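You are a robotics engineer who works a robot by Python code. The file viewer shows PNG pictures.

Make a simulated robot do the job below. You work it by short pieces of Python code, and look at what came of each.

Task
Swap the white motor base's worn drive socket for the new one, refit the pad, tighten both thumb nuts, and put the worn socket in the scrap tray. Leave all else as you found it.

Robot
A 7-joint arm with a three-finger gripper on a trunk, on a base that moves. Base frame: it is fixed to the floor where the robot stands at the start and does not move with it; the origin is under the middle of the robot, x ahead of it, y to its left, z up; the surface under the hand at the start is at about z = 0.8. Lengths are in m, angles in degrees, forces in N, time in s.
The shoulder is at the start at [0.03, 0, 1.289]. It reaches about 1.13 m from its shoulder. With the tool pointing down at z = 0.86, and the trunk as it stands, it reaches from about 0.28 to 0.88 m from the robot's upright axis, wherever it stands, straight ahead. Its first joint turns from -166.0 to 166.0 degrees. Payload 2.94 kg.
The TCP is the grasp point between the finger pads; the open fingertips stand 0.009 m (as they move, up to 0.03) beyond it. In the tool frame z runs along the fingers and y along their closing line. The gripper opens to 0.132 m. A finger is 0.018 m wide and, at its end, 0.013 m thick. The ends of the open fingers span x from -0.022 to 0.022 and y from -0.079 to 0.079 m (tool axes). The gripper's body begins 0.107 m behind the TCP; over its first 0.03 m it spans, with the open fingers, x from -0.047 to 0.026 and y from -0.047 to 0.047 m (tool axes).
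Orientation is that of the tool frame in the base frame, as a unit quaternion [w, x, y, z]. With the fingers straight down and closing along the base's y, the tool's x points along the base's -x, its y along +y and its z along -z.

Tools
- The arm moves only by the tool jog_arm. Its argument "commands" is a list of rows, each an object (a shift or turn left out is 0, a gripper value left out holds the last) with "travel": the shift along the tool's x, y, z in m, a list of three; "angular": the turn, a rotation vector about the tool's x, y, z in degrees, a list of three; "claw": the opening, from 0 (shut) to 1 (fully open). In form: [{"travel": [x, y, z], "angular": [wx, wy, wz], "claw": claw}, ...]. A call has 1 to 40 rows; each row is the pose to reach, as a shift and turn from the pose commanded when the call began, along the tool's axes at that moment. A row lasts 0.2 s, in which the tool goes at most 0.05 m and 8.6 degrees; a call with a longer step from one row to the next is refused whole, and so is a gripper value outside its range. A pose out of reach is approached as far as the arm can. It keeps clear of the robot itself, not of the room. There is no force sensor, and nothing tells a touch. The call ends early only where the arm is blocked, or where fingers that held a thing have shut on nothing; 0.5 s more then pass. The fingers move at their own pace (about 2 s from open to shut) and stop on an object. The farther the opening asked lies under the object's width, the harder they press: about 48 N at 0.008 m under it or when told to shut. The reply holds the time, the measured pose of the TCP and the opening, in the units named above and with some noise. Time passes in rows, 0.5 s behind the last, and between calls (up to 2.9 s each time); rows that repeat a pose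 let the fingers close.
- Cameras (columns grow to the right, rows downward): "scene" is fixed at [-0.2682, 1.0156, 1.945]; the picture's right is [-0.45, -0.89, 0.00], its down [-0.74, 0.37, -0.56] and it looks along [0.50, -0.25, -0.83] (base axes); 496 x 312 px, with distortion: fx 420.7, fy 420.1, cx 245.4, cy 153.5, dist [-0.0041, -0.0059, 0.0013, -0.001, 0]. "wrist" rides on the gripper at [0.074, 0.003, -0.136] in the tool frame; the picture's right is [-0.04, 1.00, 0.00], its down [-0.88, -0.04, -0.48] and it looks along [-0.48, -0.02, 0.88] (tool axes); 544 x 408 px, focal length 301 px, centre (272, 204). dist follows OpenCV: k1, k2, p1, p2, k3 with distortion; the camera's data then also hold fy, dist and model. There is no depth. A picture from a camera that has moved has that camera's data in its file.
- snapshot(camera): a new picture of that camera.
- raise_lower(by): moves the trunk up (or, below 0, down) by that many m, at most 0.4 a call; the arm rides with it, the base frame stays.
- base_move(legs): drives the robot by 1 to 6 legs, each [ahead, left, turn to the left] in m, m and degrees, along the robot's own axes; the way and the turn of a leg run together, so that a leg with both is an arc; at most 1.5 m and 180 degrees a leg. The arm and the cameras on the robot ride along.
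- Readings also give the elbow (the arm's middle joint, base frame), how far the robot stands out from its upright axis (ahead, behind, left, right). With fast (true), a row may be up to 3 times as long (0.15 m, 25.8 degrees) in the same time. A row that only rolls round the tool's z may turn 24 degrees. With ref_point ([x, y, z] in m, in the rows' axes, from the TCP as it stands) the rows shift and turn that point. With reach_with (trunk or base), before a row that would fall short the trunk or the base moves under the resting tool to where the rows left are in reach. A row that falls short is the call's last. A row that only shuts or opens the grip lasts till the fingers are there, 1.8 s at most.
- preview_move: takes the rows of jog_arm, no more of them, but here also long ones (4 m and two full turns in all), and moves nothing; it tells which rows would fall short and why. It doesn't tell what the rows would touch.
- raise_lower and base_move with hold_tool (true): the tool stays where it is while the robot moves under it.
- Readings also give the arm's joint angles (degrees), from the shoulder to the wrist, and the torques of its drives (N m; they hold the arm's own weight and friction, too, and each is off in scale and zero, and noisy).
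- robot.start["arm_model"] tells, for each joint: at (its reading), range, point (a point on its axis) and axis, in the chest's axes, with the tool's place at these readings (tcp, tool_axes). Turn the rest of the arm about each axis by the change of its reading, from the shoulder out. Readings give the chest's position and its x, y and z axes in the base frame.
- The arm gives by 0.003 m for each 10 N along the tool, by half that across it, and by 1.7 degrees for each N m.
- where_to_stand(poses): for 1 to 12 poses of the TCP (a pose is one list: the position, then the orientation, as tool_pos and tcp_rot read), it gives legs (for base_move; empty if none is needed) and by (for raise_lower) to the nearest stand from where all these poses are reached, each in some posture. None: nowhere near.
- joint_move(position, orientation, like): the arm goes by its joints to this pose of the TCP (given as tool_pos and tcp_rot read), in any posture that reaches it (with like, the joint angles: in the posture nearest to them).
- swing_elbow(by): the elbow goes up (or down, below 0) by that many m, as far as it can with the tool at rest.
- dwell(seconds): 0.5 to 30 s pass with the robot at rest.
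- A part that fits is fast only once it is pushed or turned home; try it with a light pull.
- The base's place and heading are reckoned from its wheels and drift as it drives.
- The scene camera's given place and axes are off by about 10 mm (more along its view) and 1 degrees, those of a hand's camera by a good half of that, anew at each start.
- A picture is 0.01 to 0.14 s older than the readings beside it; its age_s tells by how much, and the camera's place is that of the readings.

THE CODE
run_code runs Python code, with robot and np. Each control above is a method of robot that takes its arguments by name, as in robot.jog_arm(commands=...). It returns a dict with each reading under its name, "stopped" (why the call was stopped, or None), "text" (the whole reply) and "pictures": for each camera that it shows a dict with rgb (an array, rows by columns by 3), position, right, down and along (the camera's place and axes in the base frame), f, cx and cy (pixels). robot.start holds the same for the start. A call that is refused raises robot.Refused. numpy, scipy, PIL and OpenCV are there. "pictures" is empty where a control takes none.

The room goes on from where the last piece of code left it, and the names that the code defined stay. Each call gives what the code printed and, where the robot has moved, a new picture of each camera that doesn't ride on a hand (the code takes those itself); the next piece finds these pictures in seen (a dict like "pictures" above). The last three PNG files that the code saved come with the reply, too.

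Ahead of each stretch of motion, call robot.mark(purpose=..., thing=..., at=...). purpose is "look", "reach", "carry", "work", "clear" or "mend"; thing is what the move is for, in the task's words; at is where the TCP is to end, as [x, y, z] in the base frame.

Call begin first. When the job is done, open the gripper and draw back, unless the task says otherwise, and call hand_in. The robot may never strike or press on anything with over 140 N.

Request:
begin()

```text
The code runs in /workdir/runs/start0.
time_s: 0.0
tool_pos: [0.3241, 0.3788, 1.1342]
tcp_rot: [-0.001, 0.0, 1.0, -0.001]
gripper_width: 0.1321
joint angles: [-52.1, 5.0, 24.9, 108.1, 0.0, 41.8, 52.1]
joint torques: [-1.34, -21.87, -18.01, -12.78, -0.19, -0.01, -0.11]
elbow: [0.1348, 0.1328, 1.6849]
trunk travel left (down, up): [-0.352, 0.188]
robot x, y, heading: [0.0002, 0.0, 0.1]
stands out: [0.39, 0.27, 0.467, 0.27]
chest position: [0.0034, 0.0049, 1.2863]
chest axes: [[1.0, 0.0, -0.0026], [0.0, 1.0, -0.0037], [0.0026, 0.0037, 1.0]]
at 0 s; pictures: scene
```

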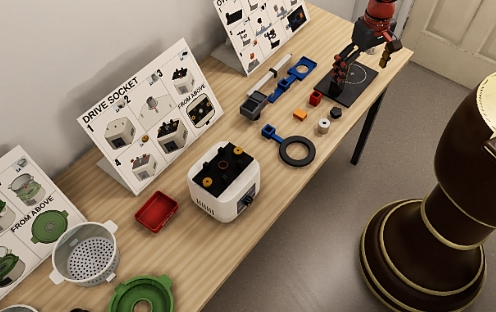

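```python
from PIL import Image
import cv2
print(robot.start.keys())
print(robot.start['arm_model'])
s=robot.snapshot(camera='scene'); w=robot.snapshot(camera='wrist')
print(s['text']); print(w['text'])
ps=s['pictures']['scene']; pw=w['pictures']['wrist']
print({k:v for k,v in ps.items() if k!='rgb'})
print({k:v for k,v in pw.items() if k!='rgb'})
Image.fromarray(ps['rgb']).resize((496*3,312*3),Image.LANCZOS).save('s.png')
Image.fromarray(pw['rgb']).resize((544*2,408*2),Image.LANCZOS).save('w.png')
```

```text
dict_keys(['stopped', 'text', 'time_s', 'tool_pos', 'tcp_rot', 'gripper_width', 'joint angles', 'joint torques', 'elbow', 'trunk travel left (down, up)', 'robot x, y, heading', 'stands out', 'chest position', 'chest axes', 'pictures', 'arm_model'])
{'at': [-52.1, 5.01, 24.92, 108.12, 0.03, 41.78, 52.08], 'range': [[-164.0, 164.0], [-84.0, 118.0], [-26.0, 95.0], [2.0, 147.0], [-164.0, 164.0], [-115.0, 115.0], [-172.0, 172.0]], 'point': [[0.0272, -0.0041, -0.1769], [0.0267, -0.0047, 0.0011], [0.0381, 0.0099, 0.224], [0.1284, 0.1257, 0.3977], [0.2018, 0.22, 0.3277], [0.3176, 0.3689, 0.1198], [0.3178, 0.3693, 0.0498]], 'axis': [[0.0026, 0.0037, -1.0], [-0.7891, 0.6143, 0.0002], [-0.7891, 0.6143, 0.0002], [-0.7891, 0.6143, 0.0002], [0.4125, 0.5302, -0.7407], [-0.7889, 0.6146, 0.0006], [0.0041, 0.0062, -1.0]], 'slides': [False, False, False, False, False, False, False], 'tcp': [0.3187, 0.3705, -0.1482], 'tool_axes': [[-1.0, 0.0, -0.0041], [0.0, 1.0, 0.0062], [0.0041, 0.0062, -1.0]]}
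taken
taken
{'position': array([-0.2682,  1.0156,  1.945 ]), 'right': array([-0.4481, -0.894 ,  0.    ]), 'down': array([-0.7388,  0.3704, -0.563 ]), 'along': array([ 0.5033, -0.2523, -0.8265]), 'f': 420.7, 'cx': 245.4, 'cy': 153.5, 'fy': 420.1, 'dist': array([-0.0041, -0.0059,  0.0013, -0.001 ,  0.    ]), 'model': 'radial', 'age_s': 0.123}
{'position': array([0.251 , 0.3832, 1.2704]), 'right': array([ 0.0434,  0.9991, -0.0013]), 'down': array([ 0.8796, -0.0376,  0.4743]), 'along': array([ 0.4739, -0.0217, -0.8804]), 'f': 300.7, 'cx': 272.0, 'cy': 204.0, 'age_s': 0.108}
at 0 s; pictures: s.png, w.png
```

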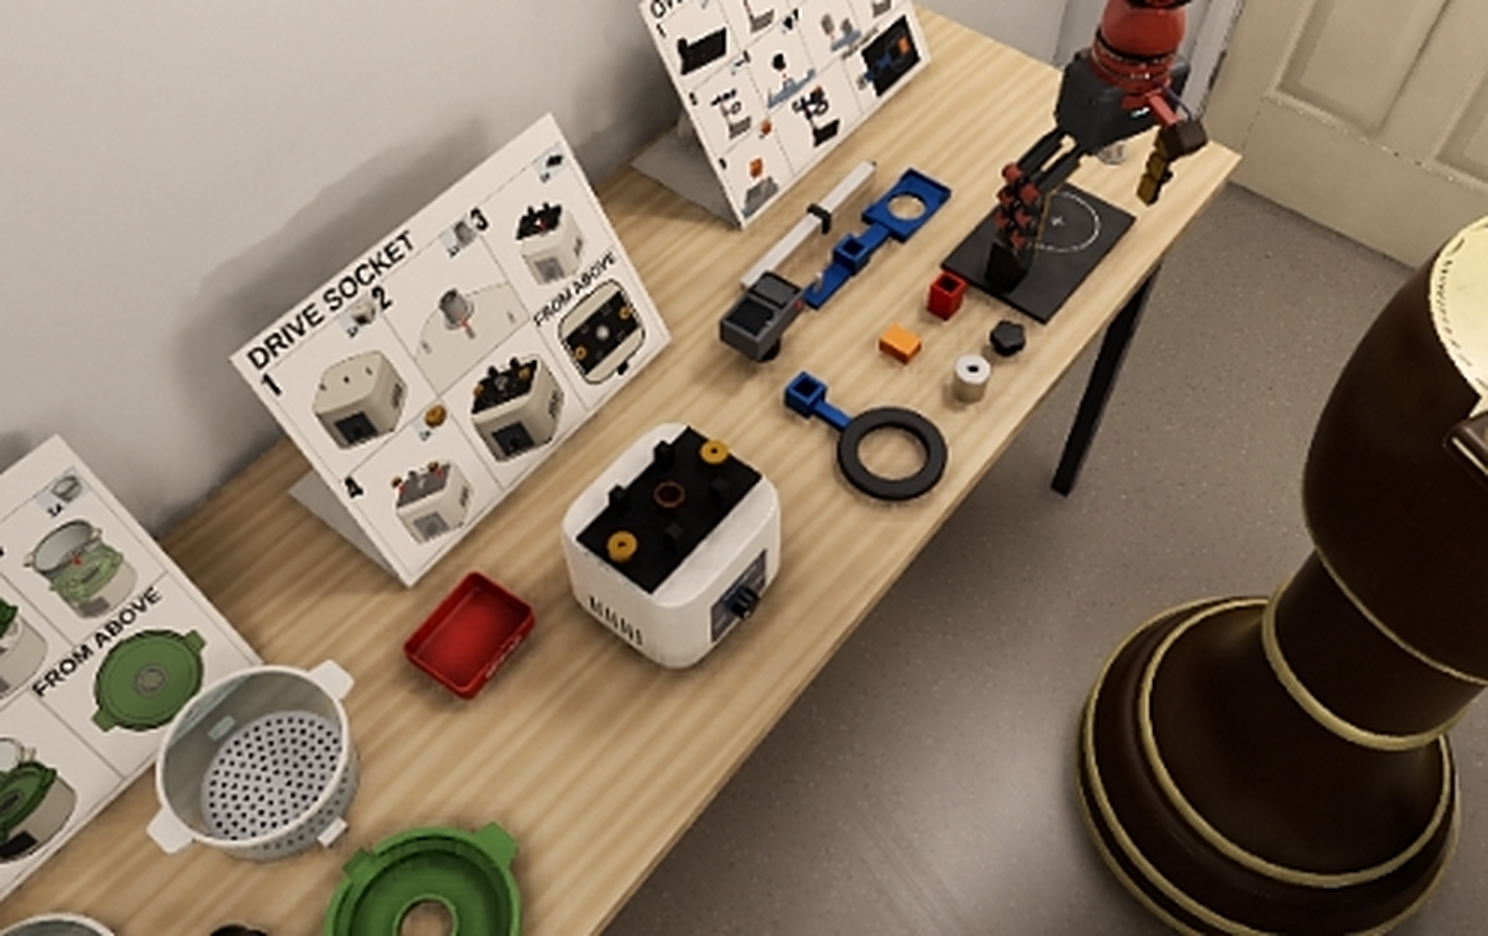

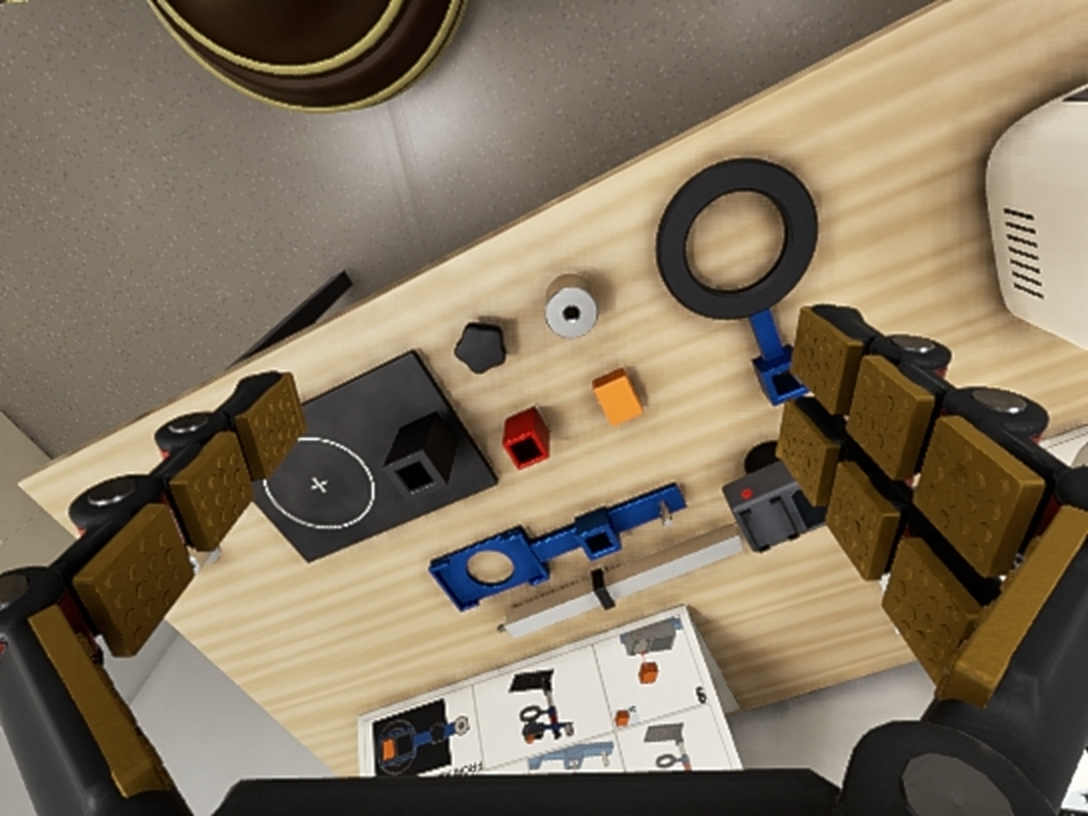

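```python
def snap(cam,n=1):
    acc=None
    for i in range(n):
        r=robot.snapshot(camera=cam); p=r['pictures'][cam]
        acc=p['rgb'].astype(np.float32) if acc is None else acc+p['rgb']
    p=dict(p); p['rgb']=np.clip(acc/n+0.5,0,255).astype(np.uint8); p['f32']=acc/n
    return p
def crop(p,x0,y0,x1,y1,k,name,gamma=1.0):
    a=p.get('f32',p['rgb'].astype(np.float32))[y0:y1,x0:x1]
    a=255*(a/255)**gamma
    a=cv2.resize(a,None,fx=k,fy=k,interpolation=cv2.INTER_CUBIC)
    Image.fromarray(np.clip(a,0,255).astype(np.uint8)).save(name)
S0=snap('scene',10); W0=snap('wrist',6)
crop(S0,70,30,230,200,7,'a.png')
crop(S0,175,130,275,230,10,'b.png',0.6)
crop(W0,220,120,340,240,8,'c.png')
print(robot.snapshot(camera='scene').keys())
```

```text
dict_keys(['stopped', 'text', 'taken', 'pictures'])
at 0 s; pictures: a.png, b.png, c.png
```

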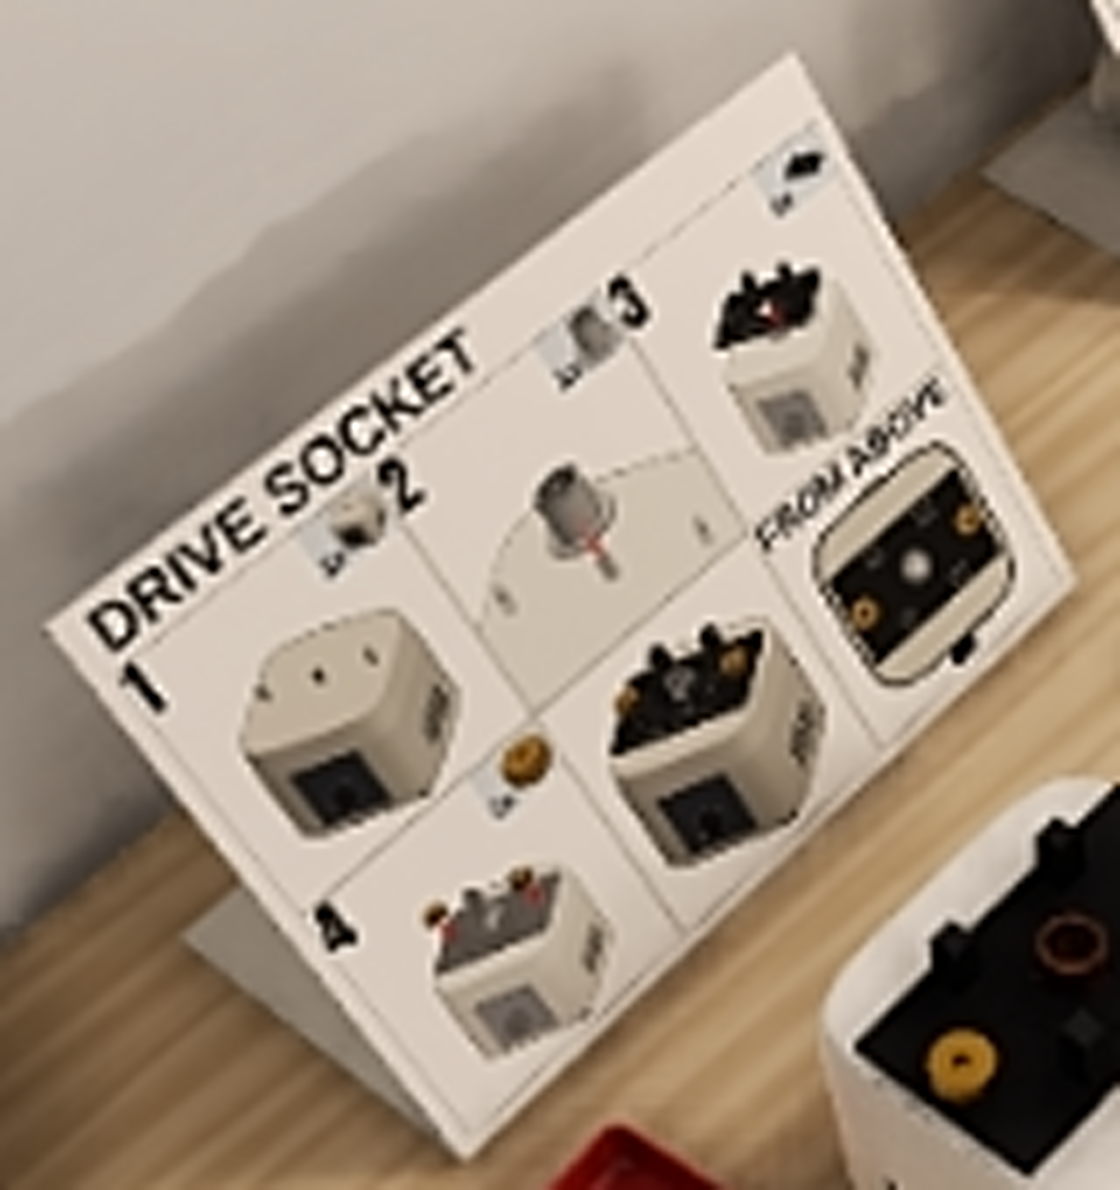

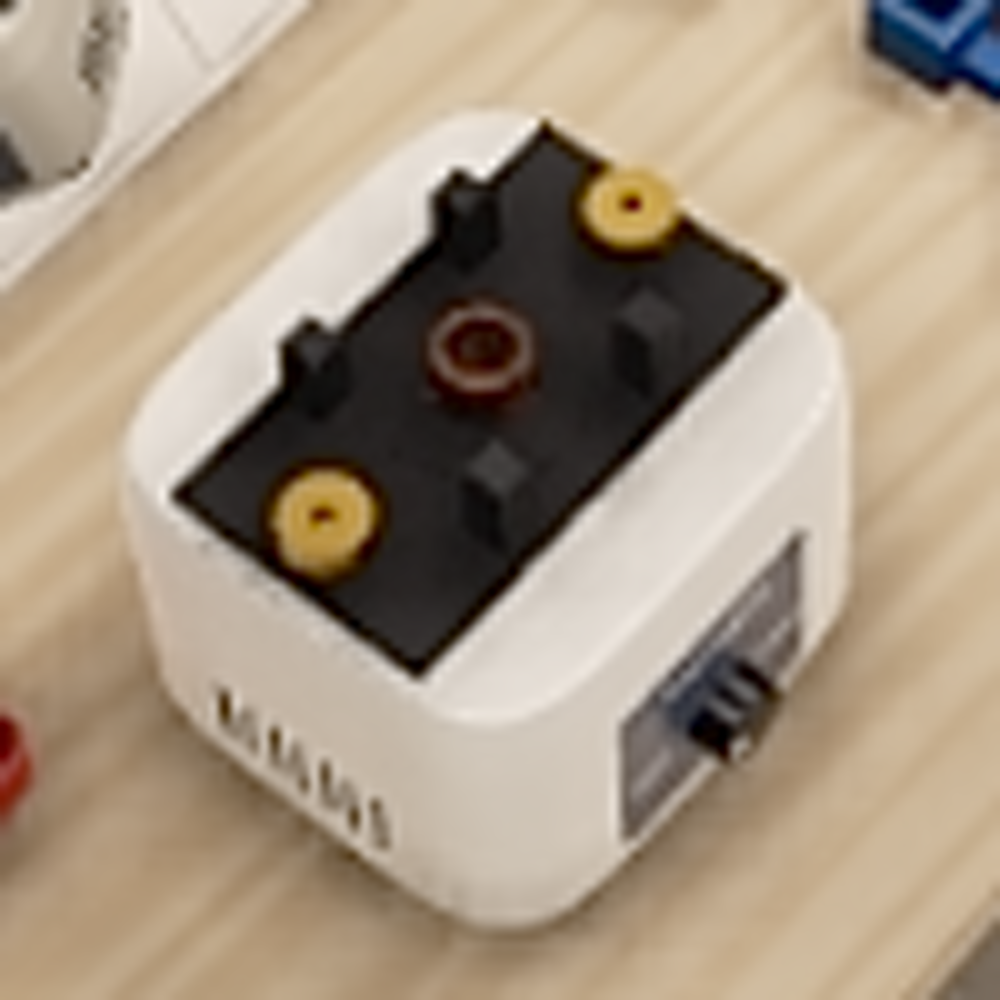

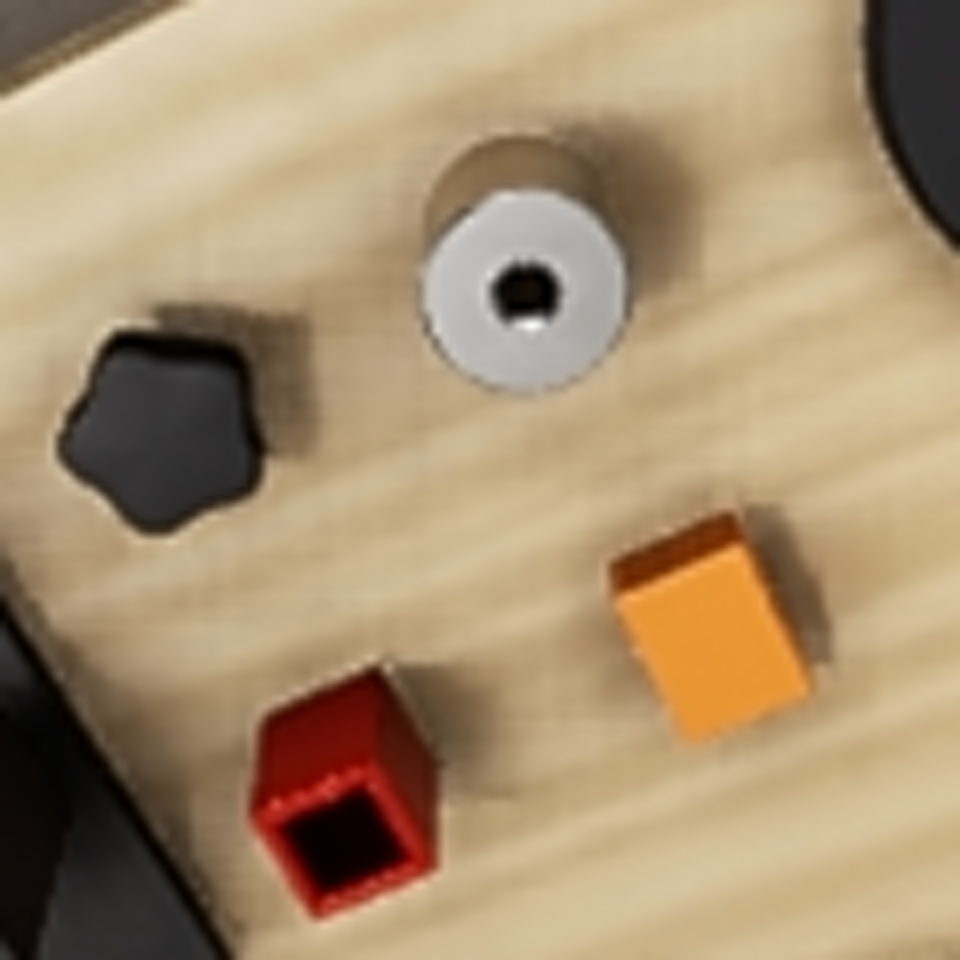

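```python
crop(S0,340,20,420,90,12,'a.png')
crop(W0,60,240,160,320,10,'b.png')
crop(S0,0,200,200,312,6,'c.png')
def ray(p,u,v):
    if 'dist' in p:
        K=np.array([[p['f'],0,p['cx']],[0,p['fy'],p['cy']],[0,0,1]])
        x,y=cv2.undistortPoints(np.array([[[u,v]]],float),K,np.array(p['dist']))[0,0]
    else: x,y=(u-p['cx'])/p['f'],(v-p['cy'])/p['f']
    d=x*p['right']+y*p['down']+p['along']; return np.array(p['position']),d/np.linalg.norm(d)
def onz(p,u,v,z):
    o,d=ray(p,u,v); return o+d*(z-o[2])/d[2]
def proj(p,X):
    X=np.atleast_2d(X)-p['position']; x=X@p['right'];y=X@p['down'];z=X@p['along']
    if 'dist' in p:
        K=np.array([[p['f'],0,p['cx']],[0,p['fy'],p['cy']],[0,0,1]])
        return cv2.projectPoints(np.c_[x,y,z],np.zeros(3),np.zeros(3),K,np.array(p['dist']))[0][:,0]
    return np.c_[p['cx']+p['f']*x/z,p['cy']+p['f']*y/z]
def tri(obs):
    A=np.zeros((3,3));b=np.zeros(3);R=[]
    for p,u,v in obs:
        o,d=ray(p,u,v);M=np.eye(3)-np.outer(d,d);A+=M;b+=M@o;R.append((o,M))
    X=np.linalg.solve(A,b); return X,[round(float(np.linalg.norm(M@(X-o))),4) for o,M in R]
np.set_printoptions(precision=4,suppress=True)
print('cyl',tri([(S0,972/3,369/3),(W0,285.6,156.5)]))
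print('corner',tri([(S0,1241/3,156/3),(W0,9,242)]))
print('cross',tri([(S0,1058/3,220/3),(W0,159.5,242.5)]))
print('silver',onz(S0,371,51,0.81),onz(W0,103,280,0.81))
for n,(u,v) in dict(nutA=(207.4,181.5),nutB=(238.2,150.3),sock=(223.2,164.8)).items():
    print(n,onz(S0,u,v,0.93))
print('tray',[onz(S0,u/3,v/3,0.82) for u,v in [(403,652),(473,571),(537,613),(469,698)]])
print('card',[onz(S0,u/3,v/3,0.80) for u,v in [(410,587),(671,341)]])
print('edge',[onz(S0,u/3,v/3,0.80) for u,v in [(600,925),(900,570),(1241,156)]])
```

```text
cyl (array([0.395 , 0.3946, 0.851 ]), [0.0039, 0.0039])
corner (array([ 0.6242, -0.2295,  0.716 ]), [0.0029, 0.0029])
cross (array([0.5336, 0.1835, 0.8611]), [0.002, 0.002])
silver [0.6381 0.0096 0.81  ] [0.6581 0.024  0.81  ]
nutA [0.3128 0.843  0.93  ]
nutB [0.3695 0.7195 0.93  ]
sock [0.3433 0.7802 0.93  ]
tray [array([0.3602, 1.0646, 0.82  ]), array([0.4152, 0.9725, 0.82  ]), array([0.3413, 0.9319, 0.82  ]), array([0.2856, 1.0235, 0.82  ])]
card [array([0.4385, 1.036 , 0.8   ]), array([0.6153, 0.6583, 0.8   ])]
edge [array([0.0414, 0.9939, 0.8   ]), array([0.2301, 0.5759, 0.8   ]), array([ 0.566 , -0.1475,  0.8   ])]
at 0 s; pictures: a.png, b.png, c.png
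```

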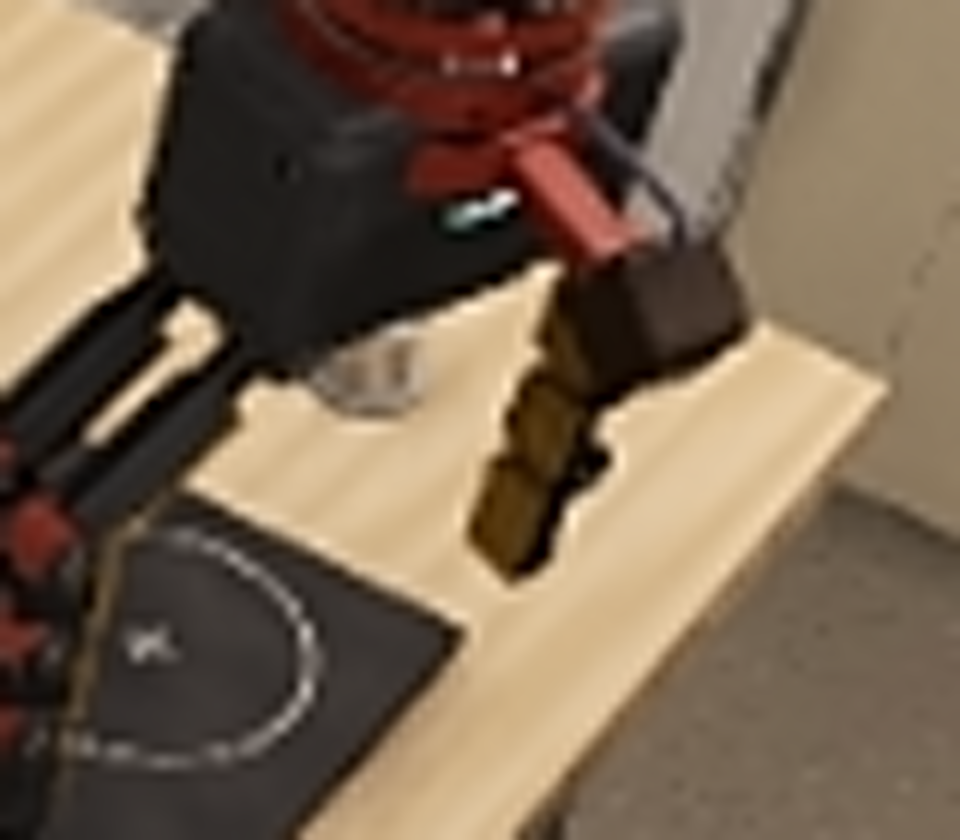

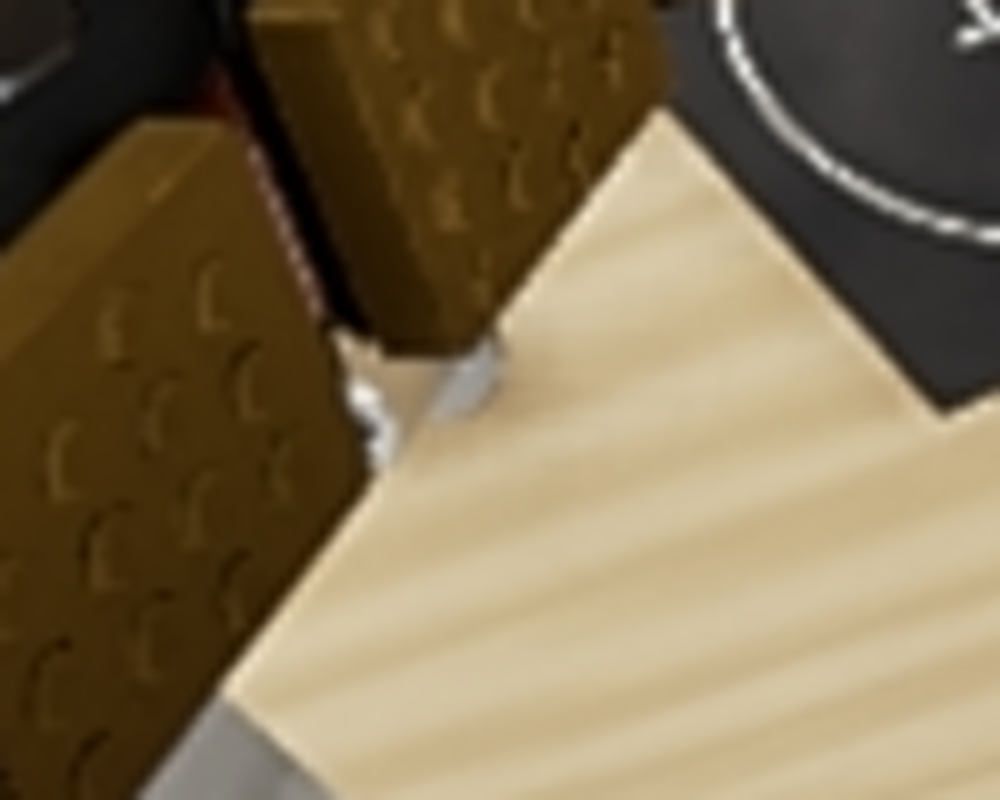

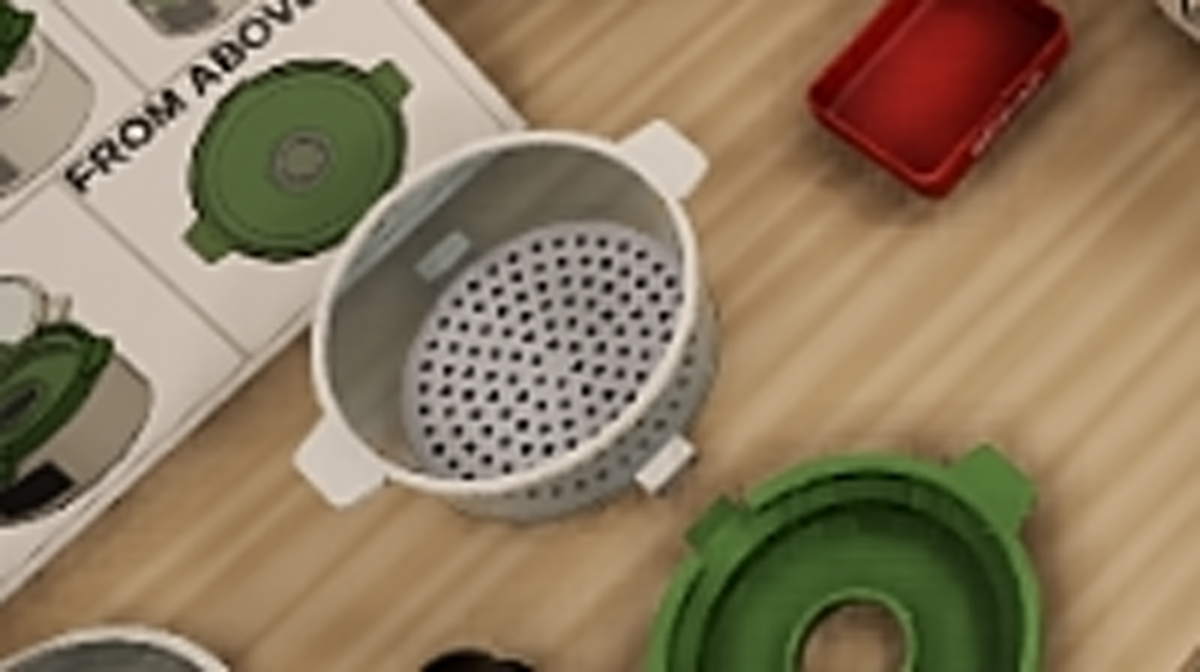

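```python
from scipy.spatial.transform import Rotation as Rot, Slerp
def q2R(q): return Rot.from_quat([q[1],q[2],q[3],q[0]]).as_matrix()
def R2q(R):
    q=Rot.from_matrix(R).as_quat(); return [float(q[3]),float(q[0]),float(q[1]),float(q[2])]
RD=np.array([[-1,0,0],[0,1,0],[0,0,-1.]])
def Ry(psi): return Rot.from_euler('z',psi,degrees=True).as_matrix()@RD
poses=[[0.65,0.02,0.83]+R2q(Ry(0)),[0.65,0.02,1.05]+R2q(Ry(0)),[0.343,0.78,0.95]+R2q(Ry(25)),[0.35,1.0,0.84]+R2q(Ry(25)),[0.35,1.0,1.03]+R2q(Ry(25)),[0.18,0.97,0.83]+R2q(Ry(25))]
print(robot.where_to_stand(poses=poses)['text'])
for P in poses: print(np.hypot(P[0]+0.05,P[1]-0.33))
```

```text
legs: [[0.075, 0.375, 0.0]]
by: -0.1
0.7655716818169283
0.7655716818169283
0.5974520901294095
0.780320446995976
0.780320446995976
0.680073525436772
at 0 s; pictures: scene
```

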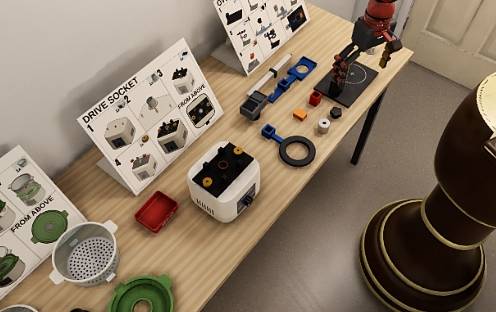

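```python
robot.mark(purpose='reach',thing='thumb nut',at=[0.294,0.719,1.134])
r=robot.base_move(legs=[[-0.03,0.34,0]])
print(r['text']); last=r
W1=snap('wrist',6); S1=snap('scene',8)
crop(W1,0,0,544,408,2,'w.png')
crop(S1,345,20,405,70,14,'a.png')
crop(W1,230,90,420,280,6,'b.png',0.6)
```

```text
time_s: 2.7
tool_pos: [0.2972, 0.727, 1.1334]
tcp_rot: [-0.001, 0.003, 1.0, -0.002]
gripper_width: 0.1321
joint angles: [-51.9, 4.8, 24.9, 108.4, 0.1, 41.8, 51.8]
joint torques: [-0.72, -22.21, -17.99, -13.34, -0.23, 0.06, -0.2]
elbow: [0.104, 0.479, 1.6841]
trunk travel left (down, up): [-0.352, 0.188]
robot x, y, heading: [-0.0266, 0.3455, -0.3]
stands out: [0.389, 0.27, 0.468, 0.27]
chest position: [-0.0256, 0.3561, 1.2872]
chest axes: [[1.0, -0.0051, -0.0021], [0.0051, 1.0, -0.0061], [0.0022, 0.0061, 1.0]]
at 3 s; pictures: scene, w.png, a.png, b.png
```

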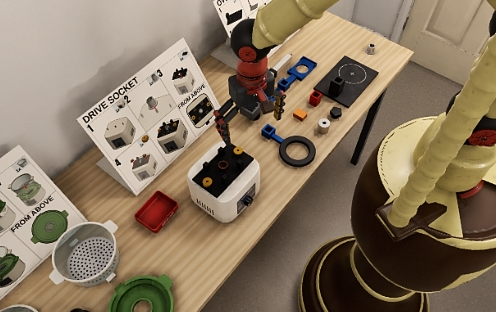

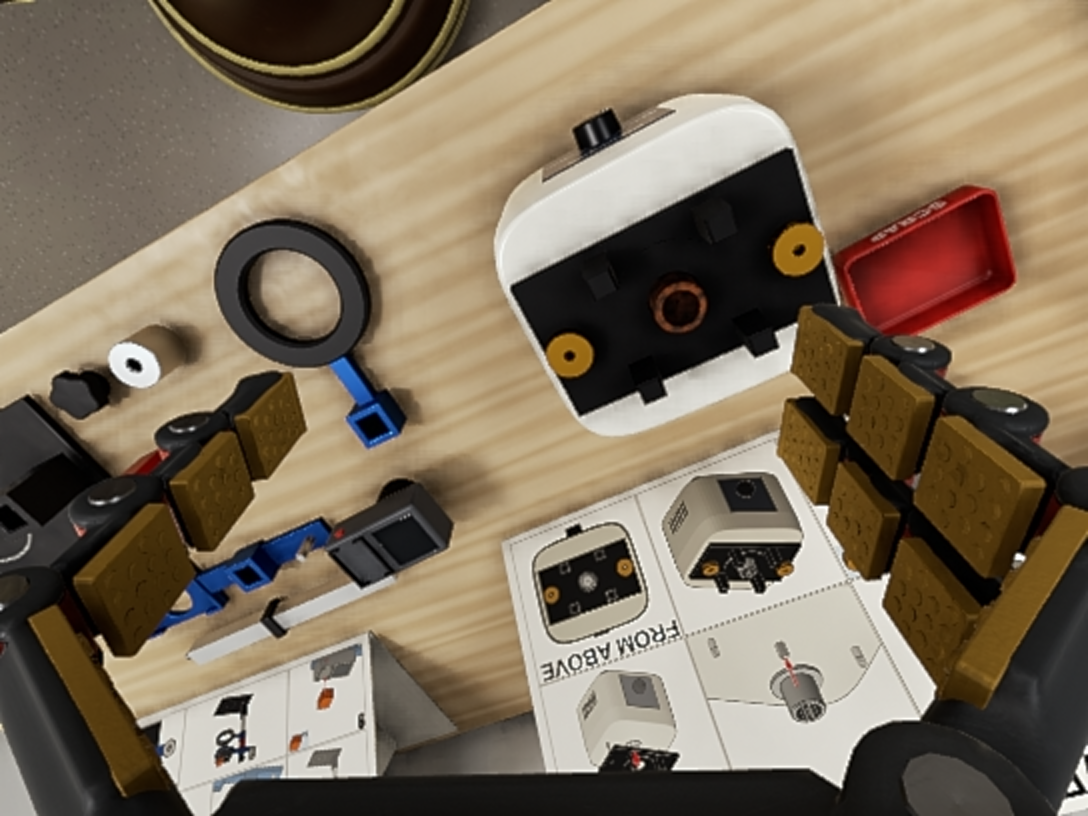

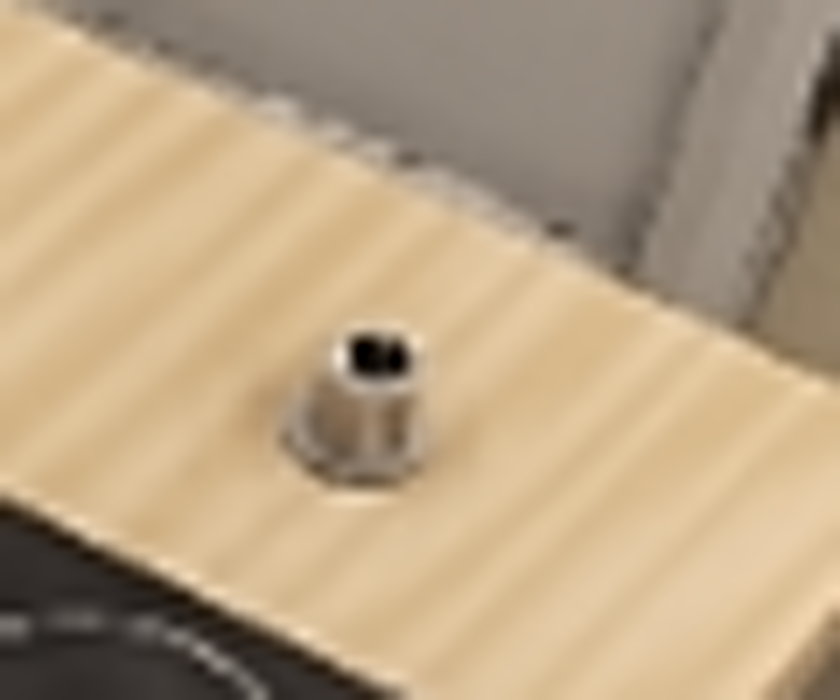

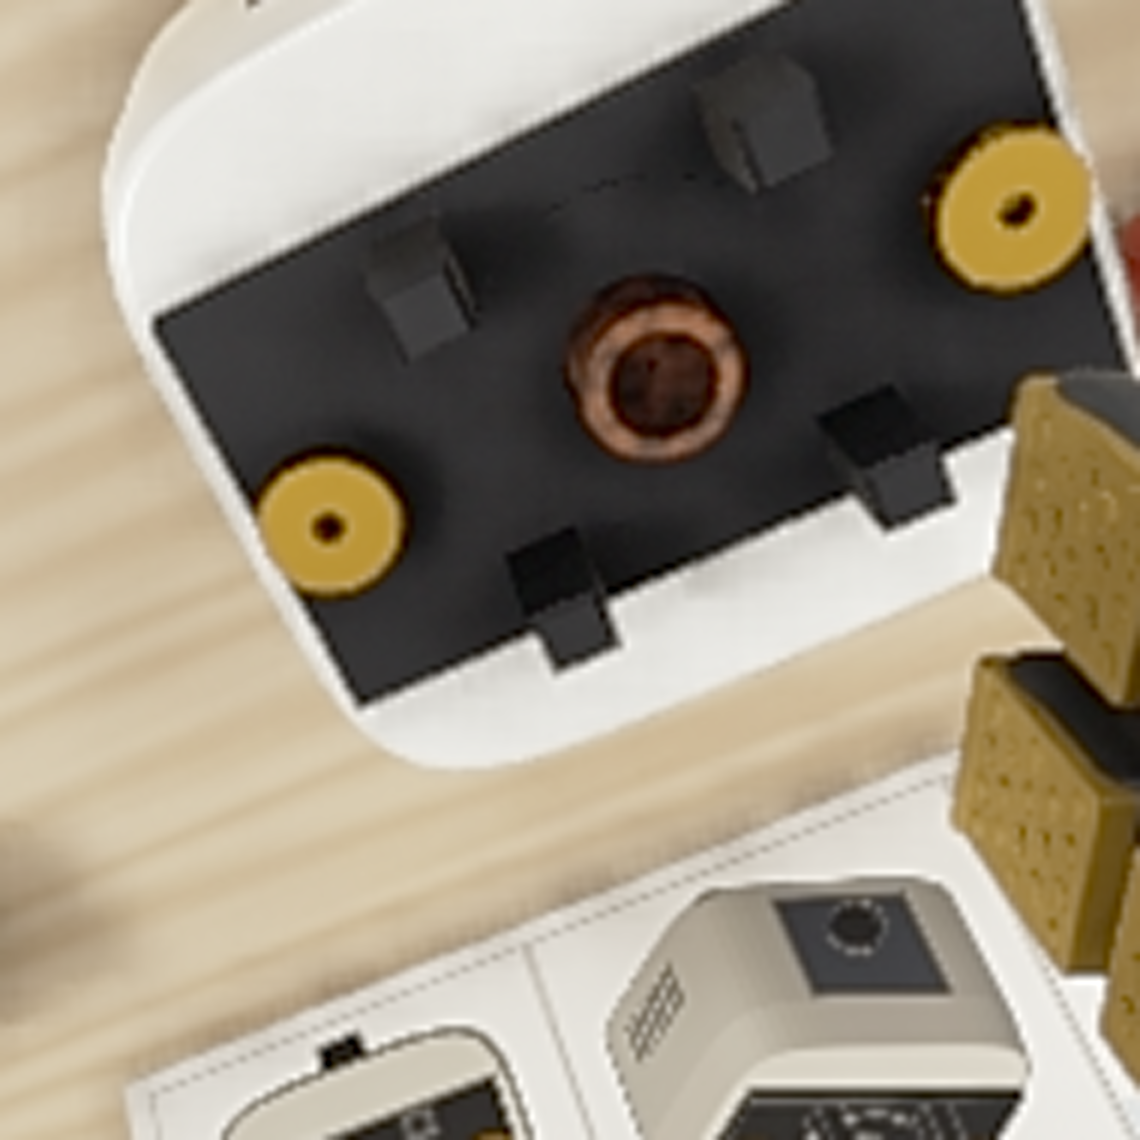

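```python
a=W1['f32'][215:392,245:470][::-1,::-1]
Image.fromarray(np.clip(cv2.resize(a,None,fx=6,fy=6,interpolation=cv2.INTER_CUBIC),0,255).astype(np.uint8)).save('a.png')
def wp(u,v): return (W1,230+(u+.5)/6-.5,90+(v+.5)/6-.5)
def sp(u,v): return (S0,175+(u+.5)/10-.5,130+(v+.5)/10-.5)
F=dict(nutA=[wp(1016,209),sp(323,514)],nutB=[wp(329,527),sp(631,204)],sock=[wp(663,383),sp(482,349)],
 c1=[wp(153,320),sp(792,286)],c2=[wp(359,709),sp(545,119)],p1=[wp(424,314),sp(651,316)],p2=[wp(782,143),sp(497,468)],p3=[wp(576,632),sp(461,196)],p4=[wp(908,486),sp(312,345)],
 c3=[(W1,396,74),sp(418,675)])
for k,o in F.items(): print(k,tri(o))
print('cyl',tri([(W0,285.6,156.5),(W1,66.5,182.2)]))
print('ring',tri([(W0,368,120),(W1,145,146.5)]))
print({k:v for k,v in W1.items() if k not in('rgb','f32')})
```

```text
nutA (array([0.2998, 0.8505, 0.9626]), [0.0033, 0.0033])
nutB (array([0.35  , 0.7331, 0.969 ]), [0.0032, 0.0032])
sock (array([0.325 , 0.7913, 0.9693]), [0.0037, 0.0037])
c1 (array([0.3159, 0.701 , 0.9501]), [0.0044, 0.0044])
c2 (array([0.3927, 0.7389, 0.9609]), [0.0025, 0.0025])
p1 (array([0.3077, 0.7486, 0.9797]), [0.0041, 0.0041])
p2 (array([0.2838, 0.8059, 0.9768]), [0.0036, 0.0036])
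p3 (array([0.367 , 0.7769, 0.9804]), [0.0032, 0.0032])
p4 (array([0.3428, 0.8336, 0.9769]), [0.0036, 0.0036])
c3 (array([0.2534, 0.846 , 0.9448]), [0.0046, 0.0046])
cyl (array([0.4015, 0.3964, 0.8412]), [0.0008, 0.0008])
ring (array([0.3586, 0.5215, 0.8145]), [0.0012, 0.0012])
{'position': array([0.223 , 0.7288, 1.27  ]), 'right': array([ 0.0479,  0.9988, -0.0045]), 'down': array([ 0.8792, -0.04  ,  0.4748]), 'along': array([ 0.4741, -0.0267, -0.8801]), 'f': 300.7, 'cx': 272.0, 'cy': 204.0, 'age_s': 0.112}
at 3 s; pictures: a.png
```

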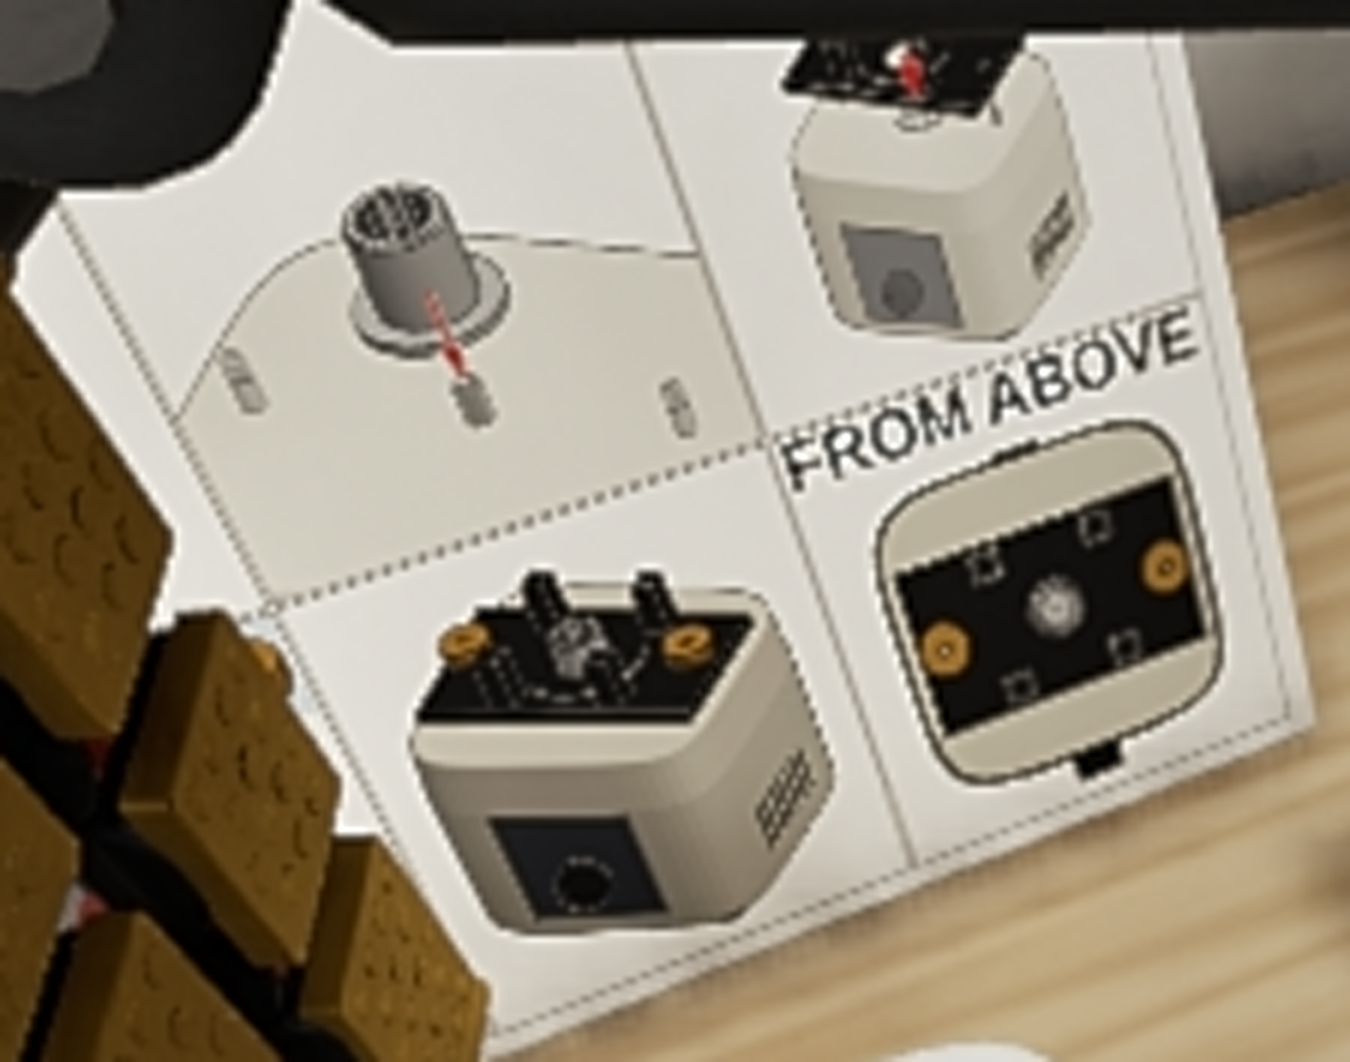

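```python
P=[robot.snapshot(camera='wrist')['pictures']['wrist'] for i in range(5)]
for p in P: print(p['position'],p['along'],p['right'])
pv=robot.preview_move(commands=[{'travel':[0,0.12,0.08],'angular':[0,0,105],'claw':0.33}])
print(pv.keys()); print(pv['text'])
# nominal camera mount from the start
R0=q2R(robot.start['tcp_rot']); t0=np.array(robot.start['tool_pos'])
print(R0.T@(W0['position']-t0), R0.T@np.c_[W0['right'],W0['down'],W0['along']])
import os; print(os.listdir('.'))
```

```text
[0.223  0.7288 1.27  ] [ 0.4741 -0.0267 -0.8801] [ 0.0479  0.9988 -0.0045]
[0.223  0.7288 1.27  ] [ 0.4741 -0.0267 -0.8801] [ 0.0479  0.9988 -0.0045]
[0.223  0.7288 1.27  ] [ 0.4741 -0.0267 -0.8801] [ 0.0479  0.9988 -0.0045]
[0.223  0.7288 1.27  ] [ 0.4741 -0.0267 -0.8801] [ 0.0479  0.9988 -0.0045]
[0.223  0.7288 1.27  ] [ 0.4741 -0.0267 -0.8801] [ 0.0479  0.9988 -0.0045]
dict_keys(['stopped', 'text', 'every row is in reach', 'pictures'])
every row is in reach
[ 0.0734  0.0041 -0.1361] [[-0.0434 -0.8786 -0.4757]
 [ 0.9991 -0.0386 -0.0199]
 [-0.0008 -0.476   0.8795]]
['now.json', '.link', '.new', 'a.png', '.mark', 'c.png', 's.png', 'w.png', '.shown', 'printed.txt', 'pics', 'b.png']
at 3 s; pictures: scene
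```

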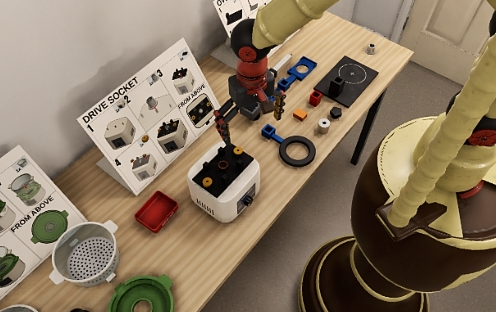

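```python
def camR(p): return np.c_[p['right'],p['down'],p['along']]
Mt=R0.T@(W0['position']-t0); MR=Rot.from_matrix(R0.T@camR(W0)).as_matrix()
def toolpose(p):
    R=Rot.from_matrix(camR(p)@MR.T).as_matrix(); return p['position']-R@Mt,R
cmd=dict(); cmd['p'],cmd['R']=toolpose(W1); cmd['claw']=1.0
LOG=[]; V={'W0':W0,'W1':W1}
def yaw(R): return float(np.degrees(np.arctan2(-R[1,0],-R[0,0])))
cmd['psi']=yaw(cmd['R'])
def send(way,fast=False,quiet=False):
    """way: list of (pos,R,claw or None)"""
    global last
    rows=[]
    for p,R,c in way:
        row={'travel':[float(x) for x in cmd['R'].T@(np.array(p)-cmd['p'])],'angular':[float(x) for x in Rot.from_matrix(cmd['R'].T@R).as_rotvec(degrees=True)]}
        if c is not None: row['claw']=float(c)
        rows.append(row)
    r=robot.jog_arm(commands=rows,fast=True) if fast else robot.jog_arm(commands=rows)
    for p,R,c in way:
        cmd['psi']+=(yaw(R)-cmd['psi']+180)%360-180
        if c is not None: cmd['claw']=c
    cmd['p']=np.array(way[-1][0],float); cmd['R']=way[-1][1]
    last=r; LOG.append((dict(cmd),{k:v for k,v in r.items() if k!='pictures'}))
    Rm=q2R(r['tcp_rot'])
    if not quiet or r['stopped']:
        print('t',r['time_s'],'pos',np.array(r['tool_pos']),'err mm',np.round(1000*(np.array(r['tool_pos'])-cmd['p']),1),'rot err',np.round(Rot.from_matrix(Rm@cmd['R'].T).as_rotvec(degrees=True),2),'w',r['gripper_width'],'psi',round(cmd['psi'],1))
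        print('   j',r['joint angles'],'tq',r['joint torques'])
    if r['stopped']: print('STOPPED',r['stopped'],r['text'])
    return r
def seg(p0,psi0,p1,psi1,claw=None,step=0.04,astep=8.4,n=None):
    p0=np.array(p0,float);p1=np.array(p1,float)
    n=n or max(1,int(np.ceil(np.linalg.norm(p1-p0)/step-1e-9)),int(np.ceil(abs(psi1-psi0)/astep-1e-9)))
    return [(p0+(p1-p0)*k/n,Ry(psi0+(psi1-psi0)*k/n),claw) for k in range(1,n+1)]
def go(p,psi=None,claw=None,**kw):
    psi=cmd['psi'] if psi is None else psi
    return send(seg(cmd['p'],cmd['psi'],p,psi,claw,**kw))
def view(name,n=6):
    p=snap('wrist',n); p['read']={k:v for k,v in last.items() if k not in('pictures','text')}; p['cmd']=dict(cmd); V[name]=p; return p
robot.mark(purpose='reach',thing='thumb nut',at=[0.30,0.85,1.04])
go([0.298,0.79,1.09],-50,0.045/0.132); view('W2')
go([0.300,0.85,1.045],-103,0.045/0.132); view('W3')
crop(V['W2'],0,0,544,408,2,'a.png',0.7);crop(V['W3'],0,0,544,408,2,'b.png',0.7)
S2=snap('scene',8); crop(S2,150,80,280,230,7,'c.png',0.7)
for k in('W2','W3'): print(toolpose(V[k])[0],V[k]['read']['tool_pos'])
```

```text
t 5.1 pos [0.2983 0.7899 1.0929] err mm [ 0.3 -0.1  2.9] rot err [ 0.16 -0.2  -0.16] w 0.0453 psi -50.0
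   j [-56.7, 13.6, 25.7, 100.3, -0.2, 39.8, 106.6] tq [-1.01, -25.57, -19.23, -13.44, -0.24, 0.01, -0.19]
t 7.1 pos [0.301  0.8521 1.0464] err mm [1.  2.1 1.4] rot err [ 0.05 -0.25 -0.07] w 0.0453 psi -103.0
   j [-59.7, 22.9, 25.8, 91.7, -0.2, 39.0, 162.7] tq [-1.01, -29.8, -20.02, -12.65, -0.23, -0.01, -0.18]
[0.296  0.7903 1.0946] [0.2983, 0.7899, 1.0929]
[0.2976 0.8525 1.046 ] [0.301, 0.8521, 1.0464]
at 7 s; pictures: scene, a.png, b.png, c.png
```

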